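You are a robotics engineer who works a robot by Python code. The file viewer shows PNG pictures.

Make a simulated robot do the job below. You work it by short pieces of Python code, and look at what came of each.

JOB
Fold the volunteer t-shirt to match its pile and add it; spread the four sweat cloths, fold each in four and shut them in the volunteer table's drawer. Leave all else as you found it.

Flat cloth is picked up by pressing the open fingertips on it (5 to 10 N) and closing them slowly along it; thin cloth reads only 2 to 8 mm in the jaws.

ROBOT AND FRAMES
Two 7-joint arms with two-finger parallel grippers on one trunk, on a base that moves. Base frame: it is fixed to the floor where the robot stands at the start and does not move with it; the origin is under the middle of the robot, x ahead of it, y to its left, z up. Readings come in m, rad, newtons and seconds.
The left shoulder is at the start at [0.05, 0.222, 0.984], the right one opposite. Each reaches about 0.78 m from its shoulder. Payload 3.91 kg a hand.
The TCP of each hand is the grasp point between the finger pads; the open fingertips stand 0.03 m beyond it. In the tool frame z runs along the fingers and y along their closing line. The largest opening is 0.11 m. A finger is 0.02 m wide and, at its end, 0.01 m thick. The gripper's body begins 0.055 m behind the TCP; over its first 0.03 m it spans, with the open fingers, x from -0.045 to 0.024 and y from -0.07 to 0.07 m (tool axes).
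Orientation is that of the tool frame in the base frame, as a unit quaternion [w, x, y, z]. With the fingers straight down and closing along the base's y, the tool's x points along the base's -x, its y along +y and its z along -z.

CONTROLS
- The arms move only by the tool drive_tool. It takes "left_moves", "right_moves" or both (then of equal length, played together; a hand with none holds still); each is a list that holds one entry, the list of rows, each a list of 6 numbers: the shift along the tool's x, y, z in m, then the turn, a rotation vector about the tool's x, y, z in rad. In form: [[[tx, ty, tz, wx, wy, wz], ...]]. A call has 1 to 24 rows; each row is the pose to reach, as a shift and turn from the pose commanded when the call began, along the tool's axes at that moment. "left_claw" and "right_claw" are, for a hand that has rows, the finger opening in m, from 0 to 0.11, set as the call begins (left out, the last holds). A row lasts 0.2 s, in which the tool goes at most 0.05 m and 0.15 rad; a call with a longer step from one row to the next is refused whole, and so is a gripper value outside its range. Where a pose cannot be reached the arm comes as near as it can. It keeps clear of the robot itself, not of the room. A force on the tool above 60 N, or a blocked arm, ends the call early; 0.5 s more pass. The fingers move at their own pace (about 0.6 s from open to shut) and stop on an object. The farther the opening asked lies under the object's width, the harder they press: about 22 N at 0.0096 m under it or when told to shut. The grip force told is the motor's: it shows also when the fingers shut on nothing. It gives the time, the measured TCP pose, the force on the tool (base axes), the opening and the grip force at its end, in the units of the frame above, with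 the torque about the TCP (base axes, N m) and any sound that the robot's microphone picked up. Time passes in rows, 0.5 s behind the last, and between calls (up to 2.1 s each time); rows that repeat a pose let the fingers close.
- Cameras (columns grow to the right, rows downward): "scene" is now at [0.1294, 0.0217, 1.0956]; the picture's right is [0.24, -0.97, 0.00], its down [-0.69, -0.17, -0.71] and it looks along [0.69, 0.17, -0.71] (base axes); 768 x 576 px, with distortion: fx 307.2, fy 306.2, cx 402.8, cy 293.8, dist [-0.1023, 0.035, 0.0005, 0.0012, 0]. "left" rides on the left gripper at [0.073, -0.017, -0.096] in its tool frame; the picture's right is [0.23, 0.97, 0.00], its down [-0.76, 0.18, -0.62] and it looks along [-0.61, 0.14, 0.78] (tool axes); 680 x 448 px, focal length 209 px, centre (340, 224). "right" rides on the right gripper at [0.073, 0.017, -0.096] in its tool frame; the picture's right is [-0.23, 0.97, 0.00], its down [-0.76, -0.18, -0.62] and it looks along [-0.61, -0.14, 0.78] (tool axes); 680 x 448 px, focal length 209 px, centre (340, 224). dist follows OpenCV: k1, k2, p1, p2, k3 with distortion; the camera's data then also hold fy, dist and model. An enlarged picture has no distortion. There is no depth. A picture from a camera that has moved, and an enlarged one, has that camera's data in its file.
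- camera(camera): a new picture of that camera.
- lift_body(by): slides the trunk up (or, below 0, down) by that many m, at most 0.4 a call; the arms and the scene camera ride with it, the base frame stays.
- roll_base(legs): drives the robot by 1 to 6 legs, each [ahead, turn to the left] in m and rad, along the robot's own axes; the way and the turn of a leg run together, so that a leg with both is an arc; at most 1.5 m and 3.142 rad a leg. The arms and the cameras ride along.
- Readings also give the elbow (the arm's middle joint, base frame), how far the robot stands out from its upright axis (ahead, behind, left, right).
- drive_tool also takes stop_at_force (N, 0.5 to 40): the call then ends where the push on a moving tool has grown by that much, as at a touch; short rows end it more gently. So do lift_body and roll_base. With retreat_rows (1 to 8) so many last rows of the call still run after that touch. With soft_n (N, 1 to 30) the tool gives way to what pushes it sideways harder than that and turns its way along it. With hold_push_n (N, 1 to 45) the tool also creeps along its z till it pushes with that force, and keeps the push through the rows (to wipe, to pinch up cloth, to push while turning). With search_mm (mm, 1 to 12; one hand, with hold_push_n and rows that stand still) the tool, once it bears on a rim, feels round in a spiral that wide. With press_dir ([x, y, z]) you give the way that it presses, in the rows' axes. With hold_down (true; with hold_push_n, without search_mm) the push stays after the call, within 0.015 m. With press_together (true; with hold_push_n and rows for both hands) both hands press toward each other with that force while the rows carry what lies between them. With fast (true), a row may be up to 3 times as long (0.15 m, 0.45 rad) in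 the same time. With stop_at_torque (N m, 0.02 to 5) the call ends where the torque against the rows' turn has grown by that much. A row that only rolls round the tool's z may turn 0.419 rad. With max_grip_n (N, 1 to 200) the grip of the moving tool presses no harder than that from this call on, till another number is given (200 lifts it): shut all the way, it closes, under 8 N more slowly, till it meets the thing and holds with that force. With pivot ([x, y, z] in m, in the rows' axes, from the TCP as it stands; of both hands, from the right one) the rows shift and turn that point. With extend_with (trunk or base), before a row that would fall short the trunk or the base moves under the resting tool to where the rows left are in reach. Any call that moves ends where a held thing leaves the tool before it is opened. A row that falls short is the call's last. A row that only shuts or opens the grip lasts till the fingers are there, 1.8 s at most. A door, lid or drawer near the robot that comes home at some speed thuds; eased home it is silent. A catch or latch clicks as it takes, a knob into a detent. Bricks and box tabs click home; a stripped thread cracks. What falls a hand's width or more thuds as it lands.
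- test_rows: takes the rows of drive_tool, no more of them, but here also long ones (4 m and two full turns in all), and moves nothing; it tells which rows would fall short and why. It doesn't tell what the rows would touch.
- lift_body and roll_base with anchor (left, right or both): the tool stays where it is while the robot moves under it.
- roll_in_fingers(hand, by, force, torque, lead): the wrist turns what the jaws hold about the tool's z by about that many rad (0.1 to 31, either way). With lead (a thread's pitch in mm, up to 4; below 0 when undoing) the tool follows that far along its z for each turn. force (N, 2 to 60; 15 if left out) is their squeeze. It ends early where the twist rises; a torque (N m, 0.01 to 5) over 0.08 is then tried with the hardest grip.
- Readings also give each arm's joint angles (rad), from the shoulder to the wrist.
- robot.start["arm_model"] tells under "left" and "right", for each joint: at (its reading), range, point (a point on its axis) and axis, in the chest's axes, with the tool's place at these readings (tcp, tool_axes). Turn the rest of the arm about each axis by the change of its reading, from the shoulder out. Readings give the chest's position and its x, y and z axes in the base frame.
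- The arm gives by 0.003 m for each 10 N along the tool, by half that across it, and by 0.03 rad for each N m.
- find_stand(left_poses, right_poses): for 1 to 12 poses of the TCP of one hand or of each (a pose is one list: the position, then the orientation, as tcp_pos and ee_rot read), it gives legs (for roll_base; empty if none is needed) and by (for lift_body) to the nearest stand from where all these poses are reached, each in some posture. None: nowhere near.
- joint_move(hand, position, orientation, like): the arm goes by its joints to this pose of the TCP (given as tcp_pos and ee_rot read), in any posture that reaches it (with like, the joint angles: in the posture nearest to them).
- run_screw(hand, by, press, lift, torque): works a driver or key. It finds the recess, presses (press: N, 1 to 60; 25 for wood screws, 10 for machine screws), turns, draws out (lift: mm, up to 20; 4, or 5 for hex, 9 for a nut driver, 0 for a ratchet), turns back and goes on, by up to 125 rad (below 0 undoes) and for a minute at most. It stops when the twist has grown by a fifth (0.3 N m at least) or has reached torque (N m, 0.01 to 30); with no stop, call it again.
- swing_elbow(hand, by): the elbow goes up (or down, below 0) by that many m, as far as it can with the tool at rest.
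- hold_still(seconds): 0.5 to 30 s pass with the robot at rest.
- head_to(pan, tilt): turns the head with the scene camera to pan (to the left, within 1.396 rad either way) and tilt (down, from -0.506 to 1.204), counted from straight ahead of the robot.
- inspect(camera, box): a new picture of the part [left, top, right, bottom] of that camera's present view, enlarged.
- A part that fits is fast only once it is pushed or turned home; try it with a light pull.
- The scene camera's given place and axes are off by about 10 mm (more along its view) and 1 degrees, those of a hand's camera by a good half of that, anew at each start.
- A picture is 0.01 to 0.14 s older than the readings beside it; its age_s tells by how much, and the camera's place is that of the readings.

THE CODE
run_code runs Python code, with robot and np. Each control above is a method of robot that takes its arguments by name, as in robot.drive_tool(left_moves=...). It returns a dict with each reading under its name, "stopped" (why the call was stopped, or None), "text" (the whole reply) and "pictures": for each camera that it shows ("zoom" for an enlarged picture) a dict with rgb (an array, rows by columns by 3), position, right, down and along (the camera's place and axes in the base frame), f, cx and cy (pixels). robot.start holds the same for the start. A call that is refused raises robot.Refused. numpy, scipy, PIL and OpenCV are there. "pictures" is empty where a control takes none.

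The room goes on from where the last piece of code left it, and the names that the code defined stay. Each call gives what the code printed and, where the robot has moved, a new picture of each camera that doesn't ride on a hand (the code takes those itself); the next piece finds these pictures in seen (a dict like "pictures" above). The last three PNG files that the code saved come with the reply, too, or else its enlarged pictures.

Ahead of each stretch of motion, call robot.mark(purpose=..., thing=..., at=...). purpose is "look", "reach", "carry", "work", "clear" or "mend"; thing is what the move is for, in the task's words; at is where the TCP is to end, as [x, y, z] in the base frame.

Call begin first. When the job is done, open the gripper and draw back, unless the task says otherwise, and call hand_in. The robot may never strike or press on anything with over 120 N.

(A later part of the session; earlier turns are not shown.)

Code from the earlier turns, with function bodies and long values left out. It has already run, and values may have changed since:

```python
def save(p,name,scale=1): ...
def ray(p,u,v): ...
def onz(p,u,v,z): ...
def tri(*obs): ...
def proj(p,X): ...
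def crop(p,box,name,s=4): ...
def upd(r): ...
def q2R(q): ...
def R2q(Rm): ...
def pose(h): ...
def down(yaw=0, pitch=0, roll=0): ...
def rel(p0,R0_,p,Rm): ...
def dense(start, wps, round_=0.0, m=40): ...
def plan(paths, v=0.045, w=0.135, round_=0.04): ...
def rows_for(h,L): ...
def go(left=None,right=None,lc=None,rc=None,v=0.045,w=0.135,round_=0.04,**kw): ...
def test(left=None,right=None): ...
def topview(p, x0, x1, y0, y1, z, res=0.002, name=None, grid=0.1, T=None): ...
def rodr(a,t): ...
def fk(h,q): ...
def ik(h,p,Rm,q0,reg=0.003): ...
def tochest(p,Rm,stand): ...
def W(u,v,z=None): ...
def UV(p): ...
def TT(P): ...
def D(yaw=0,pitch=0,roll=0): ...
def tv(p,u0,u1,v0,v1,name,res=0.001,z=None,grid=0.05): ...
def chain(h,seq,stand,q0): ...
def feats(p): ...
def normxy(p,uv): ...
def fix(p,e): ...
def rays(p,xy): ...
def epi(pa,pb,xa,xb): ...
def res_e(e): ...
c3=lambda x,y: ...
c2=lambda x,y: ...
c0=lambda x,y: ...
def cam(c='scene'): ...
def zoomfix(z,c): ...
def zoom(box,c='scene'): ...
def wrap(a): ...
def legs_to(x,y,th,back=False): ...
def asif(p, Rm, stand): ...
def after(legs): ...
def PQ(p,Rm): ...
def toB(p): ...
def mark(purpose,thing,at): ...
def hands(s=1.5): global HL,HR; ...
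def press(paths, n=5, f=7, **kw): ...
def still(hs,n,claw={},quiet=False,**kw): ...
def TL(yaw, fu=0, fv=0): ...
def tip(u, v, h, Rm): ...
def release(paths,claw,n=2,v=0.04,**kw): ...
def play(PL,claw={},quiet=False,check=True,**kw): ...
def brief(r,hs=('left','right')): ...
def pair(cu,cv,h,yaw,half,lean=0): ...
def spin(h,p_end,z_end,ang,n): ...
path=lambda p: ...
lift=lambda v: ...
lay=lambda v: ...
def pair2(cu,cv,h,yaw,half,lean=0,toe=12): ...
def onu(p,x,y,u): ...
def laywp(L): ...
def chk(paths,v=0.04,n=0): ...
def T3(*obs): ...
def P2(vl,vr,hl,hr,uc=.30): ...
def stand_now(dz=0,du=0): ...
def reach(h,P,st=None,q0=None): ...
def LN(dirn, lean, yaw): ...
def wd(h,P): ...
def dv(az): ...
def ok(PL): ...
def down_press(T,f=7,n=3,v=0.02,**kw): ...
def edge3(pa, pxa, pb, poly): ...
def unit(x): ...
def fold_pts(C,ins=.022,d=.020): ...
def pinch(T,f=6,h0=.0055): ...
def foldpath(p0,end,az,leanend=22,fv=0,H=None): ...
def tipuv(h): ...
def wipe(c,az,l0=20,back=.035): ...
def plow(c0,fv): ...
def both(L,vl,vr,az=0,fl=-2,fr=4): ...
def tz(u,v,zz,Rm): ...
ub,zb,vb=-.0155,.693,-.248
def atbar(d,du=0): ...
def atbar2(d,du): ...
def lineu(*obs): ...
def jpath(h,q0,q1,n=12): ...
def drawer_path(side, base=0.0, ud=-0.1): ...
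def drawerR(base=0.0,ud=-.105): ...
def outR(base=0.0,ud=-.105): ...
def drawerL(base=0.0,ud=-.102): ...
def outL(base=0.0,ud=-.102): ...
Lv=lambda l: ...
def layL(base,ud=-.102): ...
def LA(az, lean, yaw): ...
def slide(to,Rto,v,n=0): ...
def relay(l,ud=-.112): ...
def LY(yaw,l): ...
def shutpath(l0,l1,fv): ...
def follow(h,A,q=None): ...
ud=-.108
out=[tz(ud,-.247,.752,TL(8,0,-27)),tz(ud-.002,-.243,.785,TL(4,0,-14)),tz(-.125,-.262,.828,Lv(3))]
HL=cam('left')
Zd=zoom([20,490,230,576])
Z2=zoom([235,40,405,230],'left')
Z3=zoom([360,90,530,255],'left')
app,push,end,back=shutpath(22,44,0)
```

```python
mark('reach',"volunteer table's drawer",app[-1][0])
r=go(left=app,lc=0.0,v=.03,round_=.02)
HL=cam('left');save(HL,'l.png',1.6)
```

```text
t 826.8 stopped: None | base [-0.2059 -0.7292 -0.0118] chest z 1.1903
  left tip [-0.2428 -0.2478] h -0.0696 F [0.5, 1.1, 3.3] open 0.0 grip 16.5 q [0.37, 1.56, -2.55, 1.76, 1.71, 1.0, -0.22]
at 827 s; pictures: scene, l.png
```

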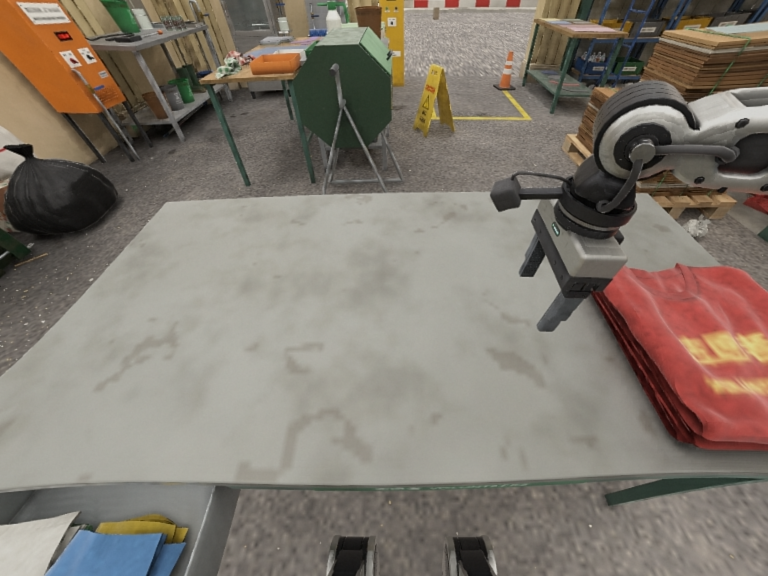

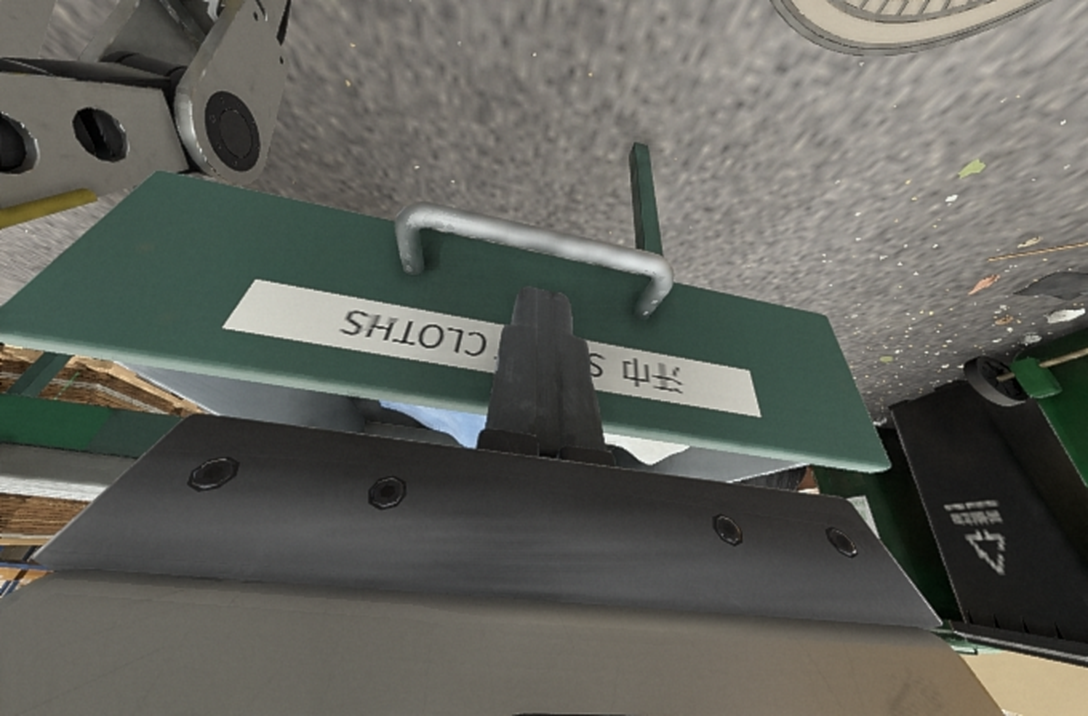

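```python
steps=np.array([.006,.007,.009,.012,.016,.019,.021,.022,.022,.021,.019,.016,.012,.009,.007])
us=-.243+np.cumsum(steps)*(.218/steps.sum())
def Rp(u): return TL(0,float(np.interp(u,[-.228,-.03],[22,44])),0)
PL={'left':[tz(u,-.248,float(np.interp(u,[-.228,-.02],[.731,.729])),Rp(u)) for u in us]}
mark('work',"shut the volunteer table's drawer",end[-1][0])
r=play(PL)
HL=cam('left');save(HL,'l.png',1.6)
Zd=zoom([0,460,280,576]);save(Zd,'z.png',1.2)
```

```text
t 830.2 stopped: None | base [-0.2059 -0.7292 -0.0118] chest z 1.1903
  left tip [-0.0315 -0.2471] h -0.0713 F [-8.7, -2.6, 2.2] open 0.0 grip 16.7 q [0.55, 1.58, -2.22, 1.78, 1.74, 0.87, -0.26]
at 830 s; pictures: scene, l.png, z.png
```

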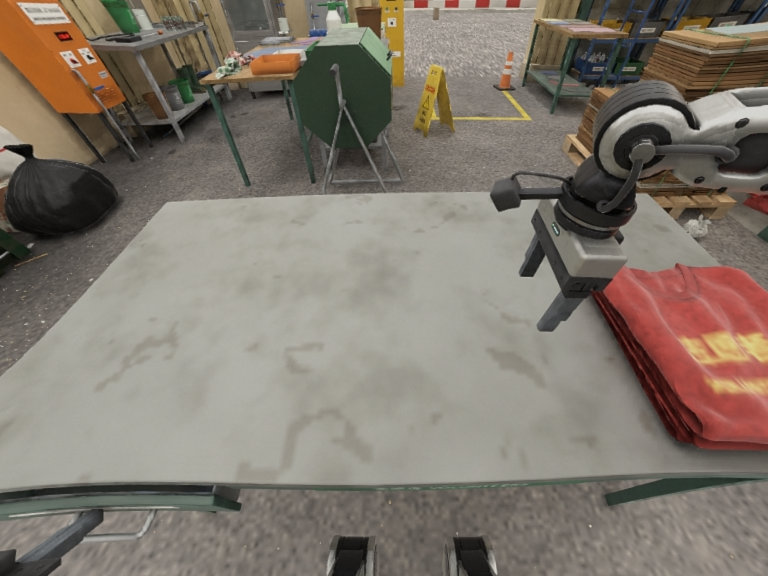

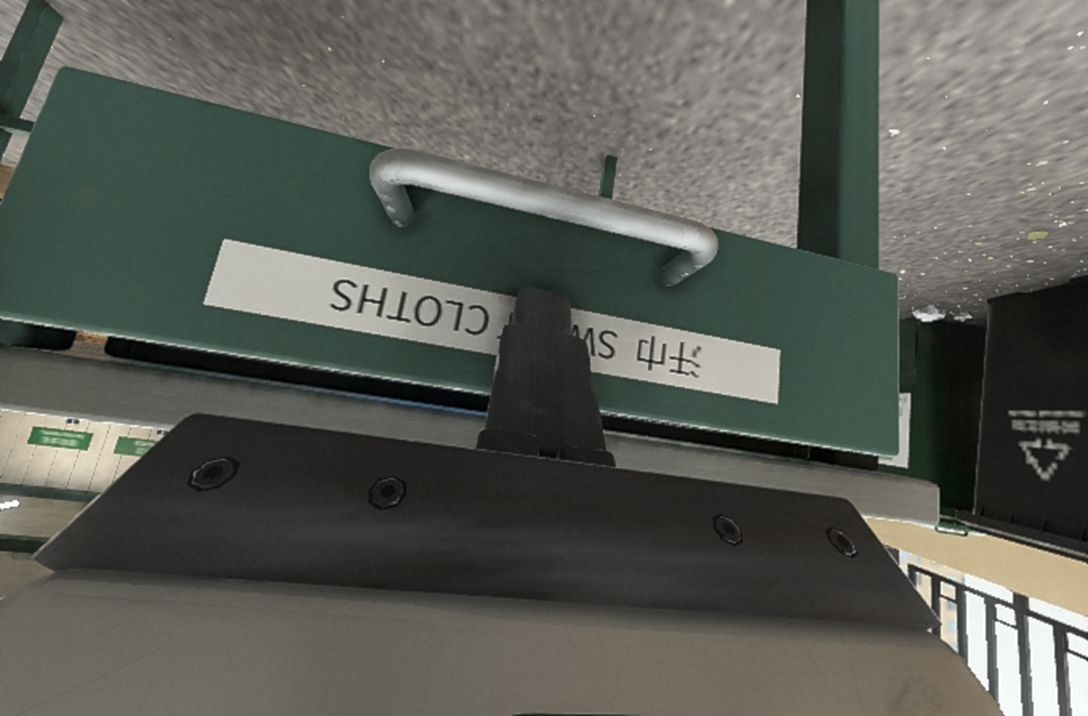

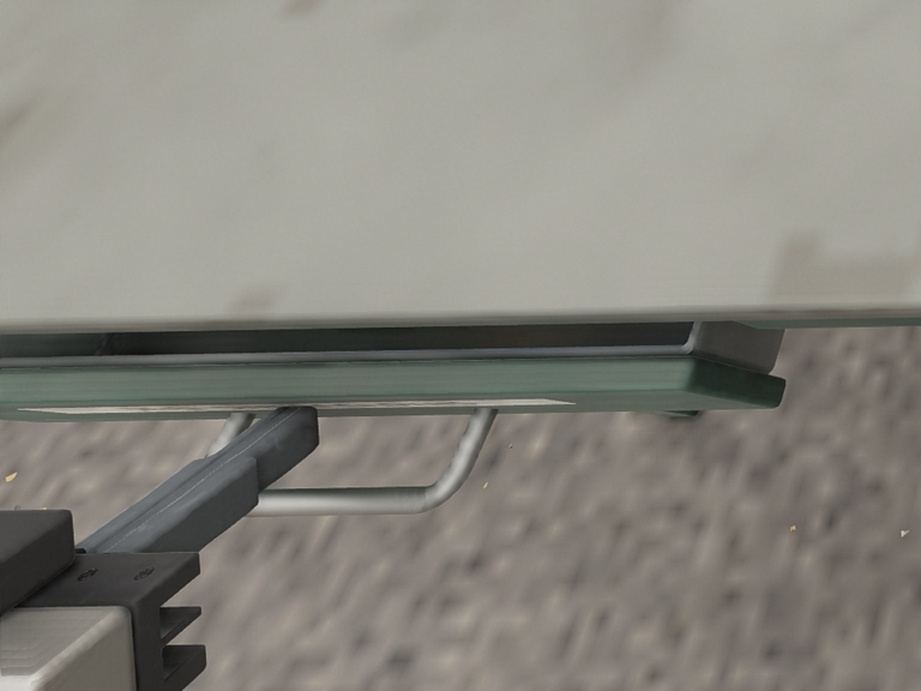

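```python
p0,R0=pose('left')
du=(W(1,0)-W(0,0))
d=R0.inv().apply(du)
rows=[[*(d*s),0,0,0] for s in np.r_[np.arange(.004,.0281,.004),np.arange(.030,.0481,.002)]]
rows=[[float(x) for x in a] for a in rows]
r=upd(robot.drive_tool(left_moves=[rows],stop_at_force=9));brief(r,('left',))
HL=cam('left');save(HL,'l.png',1.6)
Zd=zoom([0,460,280,576]);save(Zd,'z.png',1.2)
```

```text
t 834.3 stopped: stopped in row 17 (left hand): the force on the tool changed by as much as was asked; the commanded pose now lies on the row's line, as far along as the tool got | base [-0.2056 -0.7292 -0.0138] chest z 1.1903
  left tip [ 0.0083 -0.247 ] h -0.0708 F [-3.0, 0.8, 1.1] open 0.0 grip 16.8 q [0.6, 1.59, -2.13, 1.78, 1.79, 0.74, -0.29]
  # heard: thud
  # stopped in row 17 (left hand): the force on the tool changed by as much as was asked; the commanded pose now lies on the row's line, as far along as the tool got
at 834 s; pictures: scene, l.png, z.png
```

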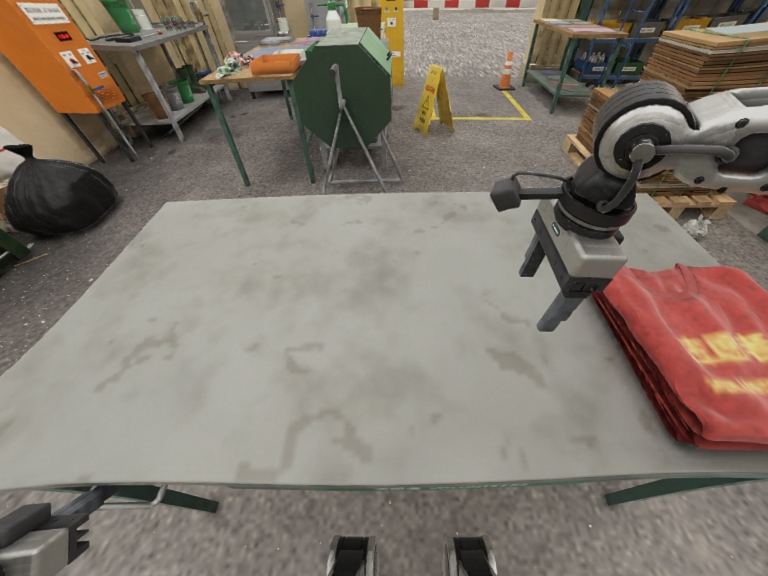

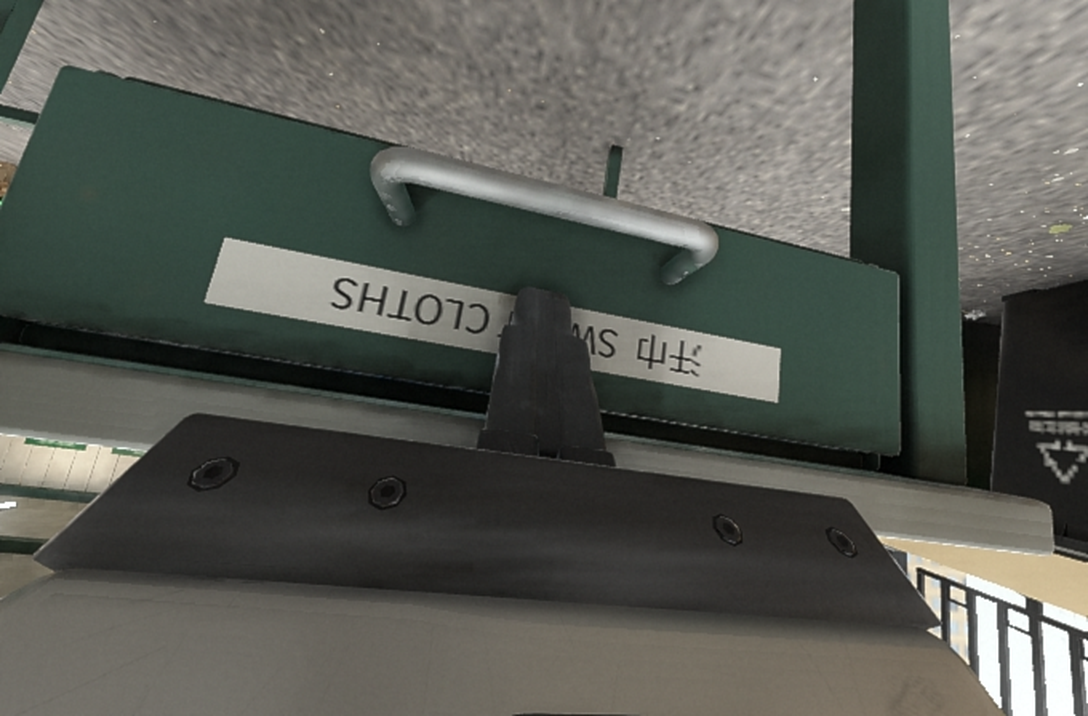

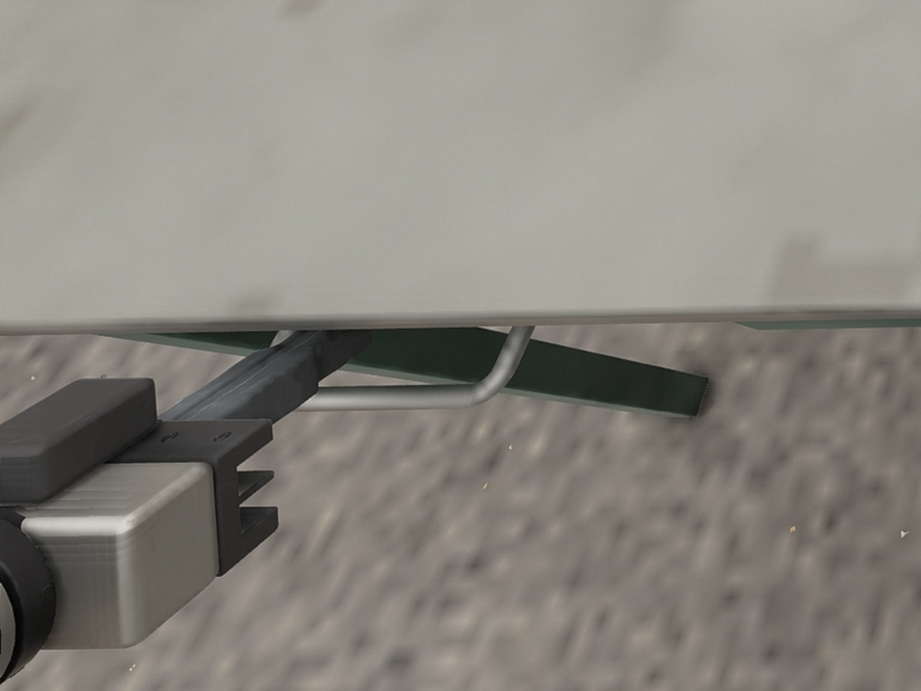

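```python
bk=[tz(-.03,-.248,.735,TL(0,44,0)),tz(-.085,-.252,.765,TL(0,41,0)),tz(-.135,-.26,.83,TL(0,33,0))]
print(chk({'left':bk},v=.035,n=0))
mark('clear',"volunteer table's drawer",bk[-1][0])
r=go(left=bk,lc=0.08,v=.03,round_=.02)
HL=cam('left');save(HL,'l.png',1.6)
Zd=zoom([0,460,280,576]);save(Zd,'z.png',1.2)
```

```text
ok 6
t 836.1 stopped: None | base [-0.2058 -0.7292 -0.0118] chest z 1.1903
  left tip [-0.1354 -0.2603] h 0.0293 F [1.4, 0.9, 2.1] open 0.08 grip 0.1 q [0.33, 2.01, -2.18, 2.11, 1.5, 0.8, -0.24]
at 836 s; pictures: scene, l.png, z.png
```

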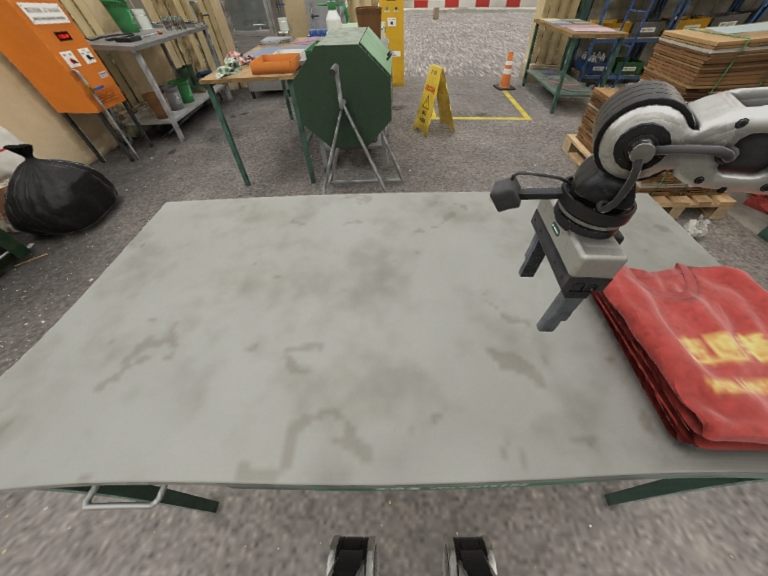

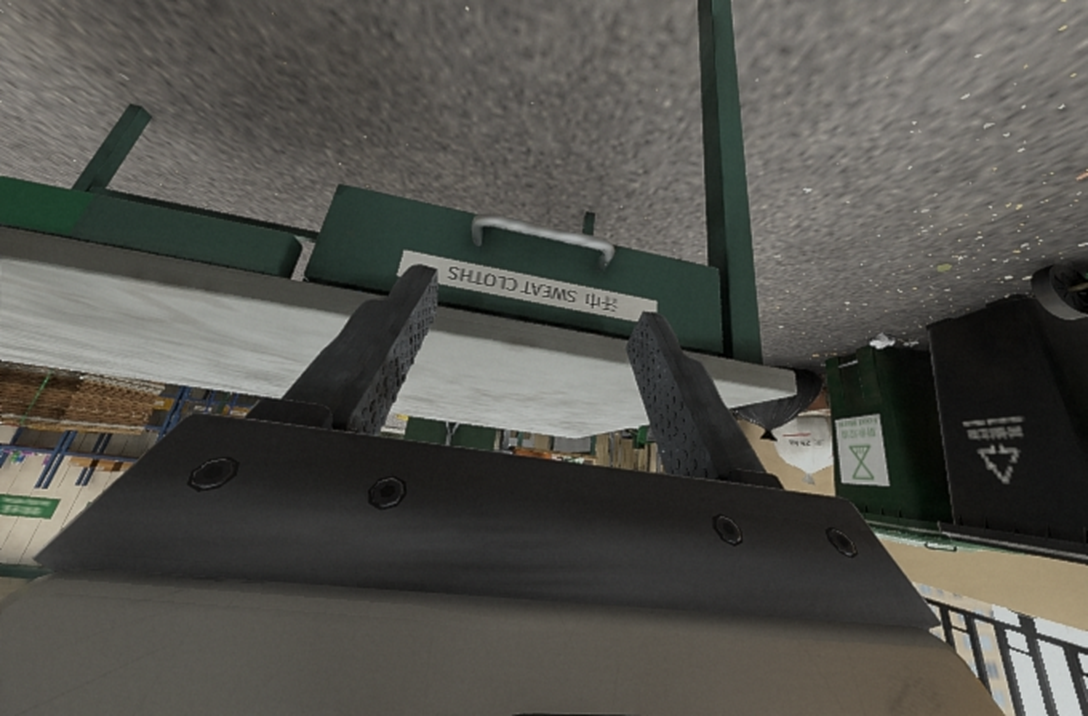

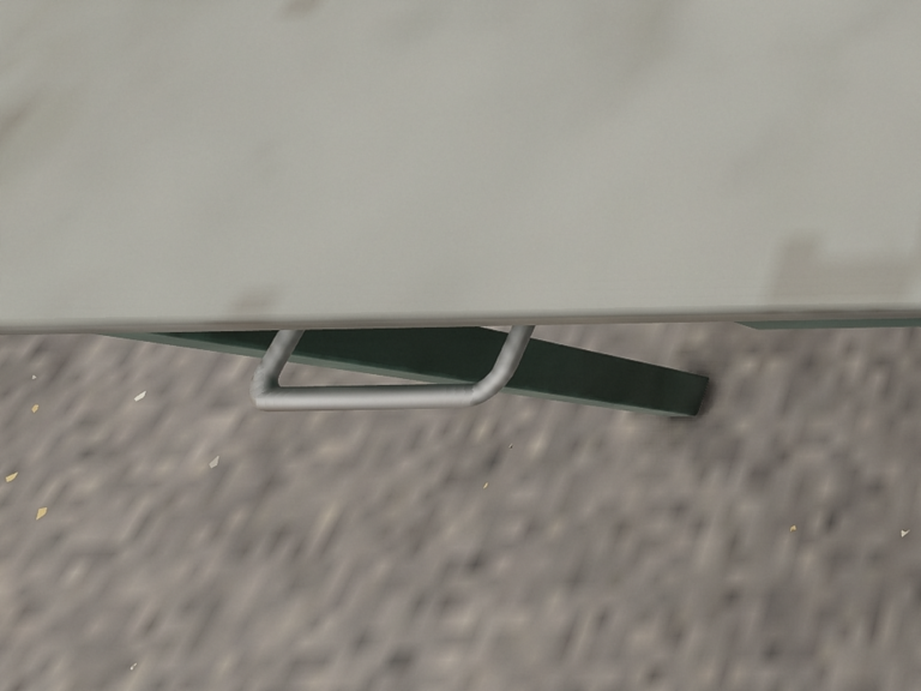

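```python
print('bar before: u',ub,'v',vb,'z',zb)
print('bar now (scene, on z):',UV(onz(Zd,370/1.2,398/1.2,zb)).round(4))
print('bar now (left cam, on z):',UV(onz(HL,545/1.6,232/1.6,zb)).round(4))
# earlier scene pictures from the same stand, with the drawer shut
S=cam('scene')
for k,vv in list(globals().items()):
    if isinstance(vv,dict) and 'rgb' in vv and getattr(vv['rgb'],'shape',None)==(576,768,3) and 'position' in vv:
        if np.linalg.norm(np.array(vv['position'])-np.array(S['position']))<.004: print(k,end=' ')
Zp=zoom([570,240,768,470]);save(Zp,'z.png',1.3)
HR=cam('right');save(HR,'r.png',1.5)
Zl=zoom([170,90,490,250],'left');save(Zl,'l.png',1.5)
```

```text
bar before: u -0.0155 v -0.248 z 0.693
bar now (scene, on z): [-0.0182 -0.2476]
bar now (left cam, on z): [-0.0158 -0.2538]
Z Zb S Zd Zd2
at 836 s; pictures: z.png, r.png, l.png
```

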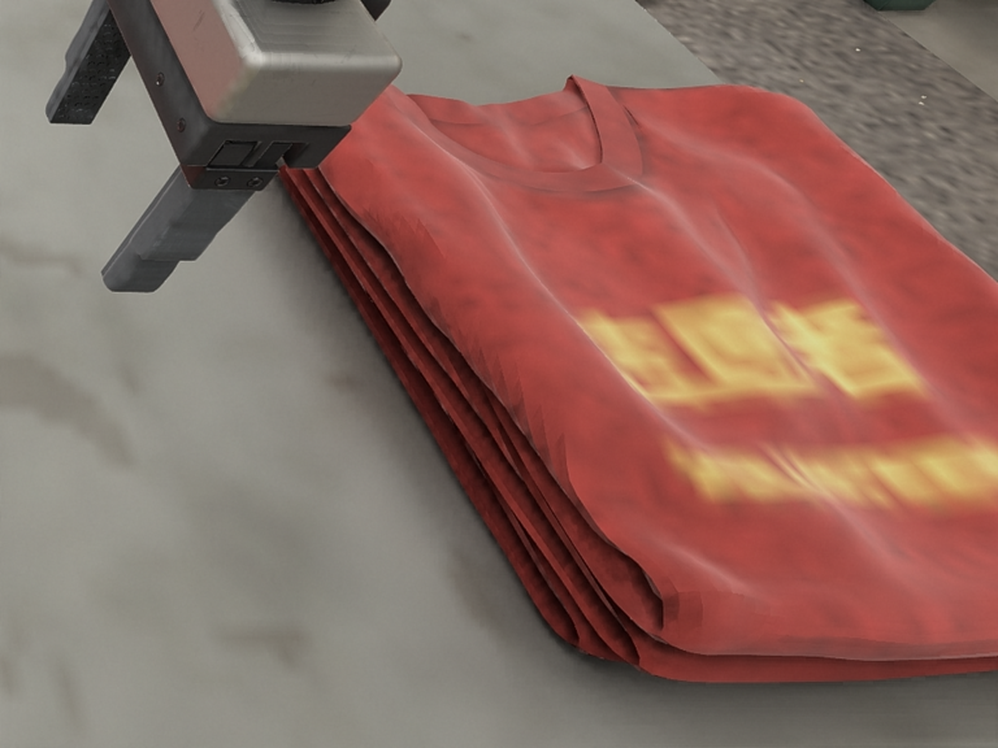

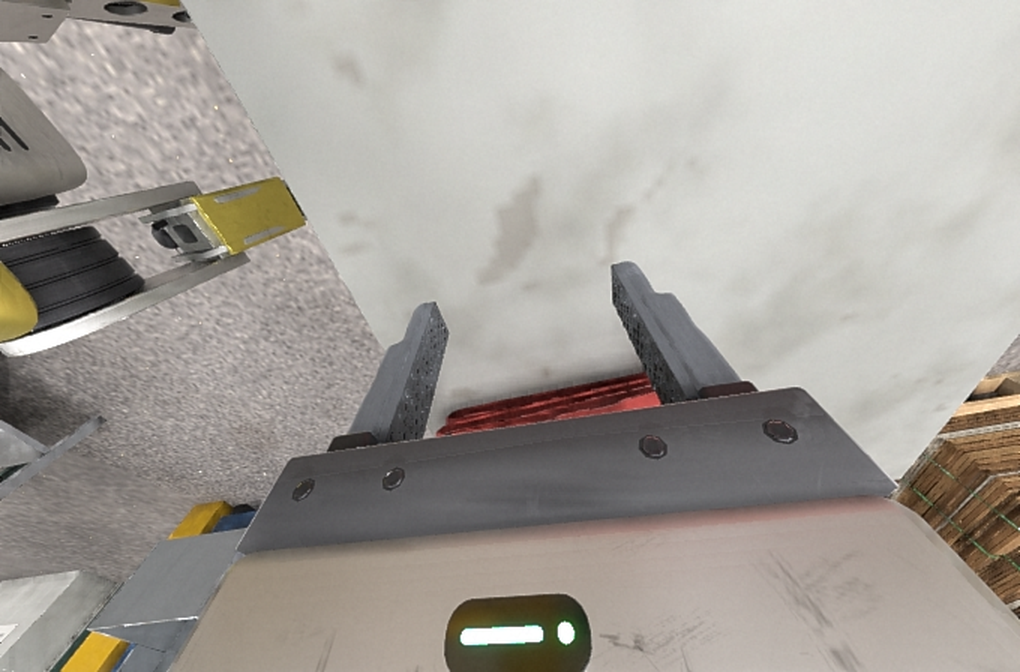

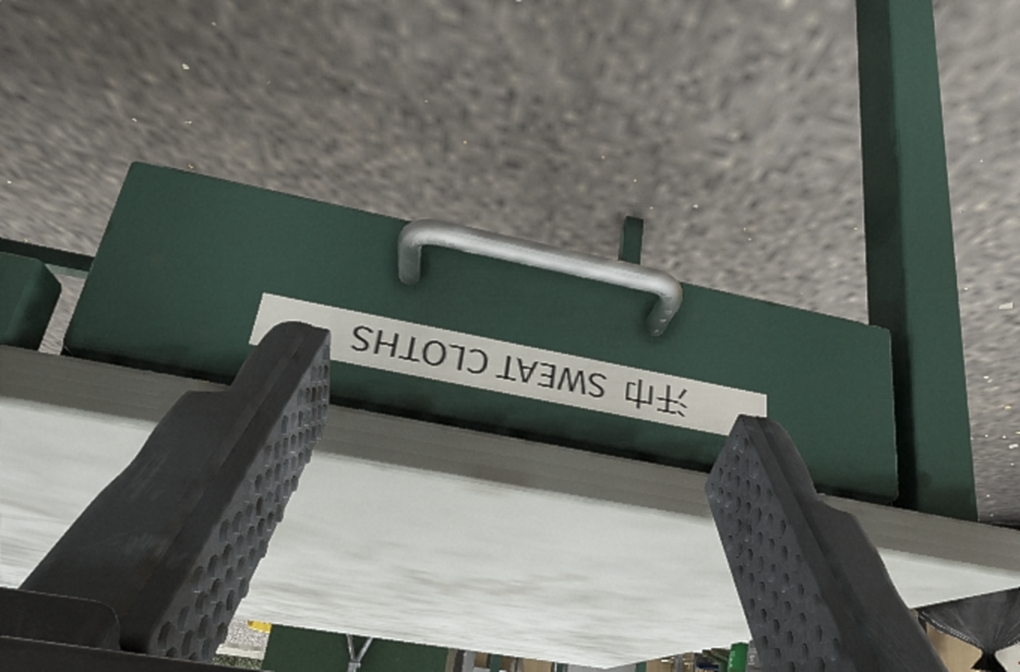

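Request:
hand_in()

```text
Handed in.
```

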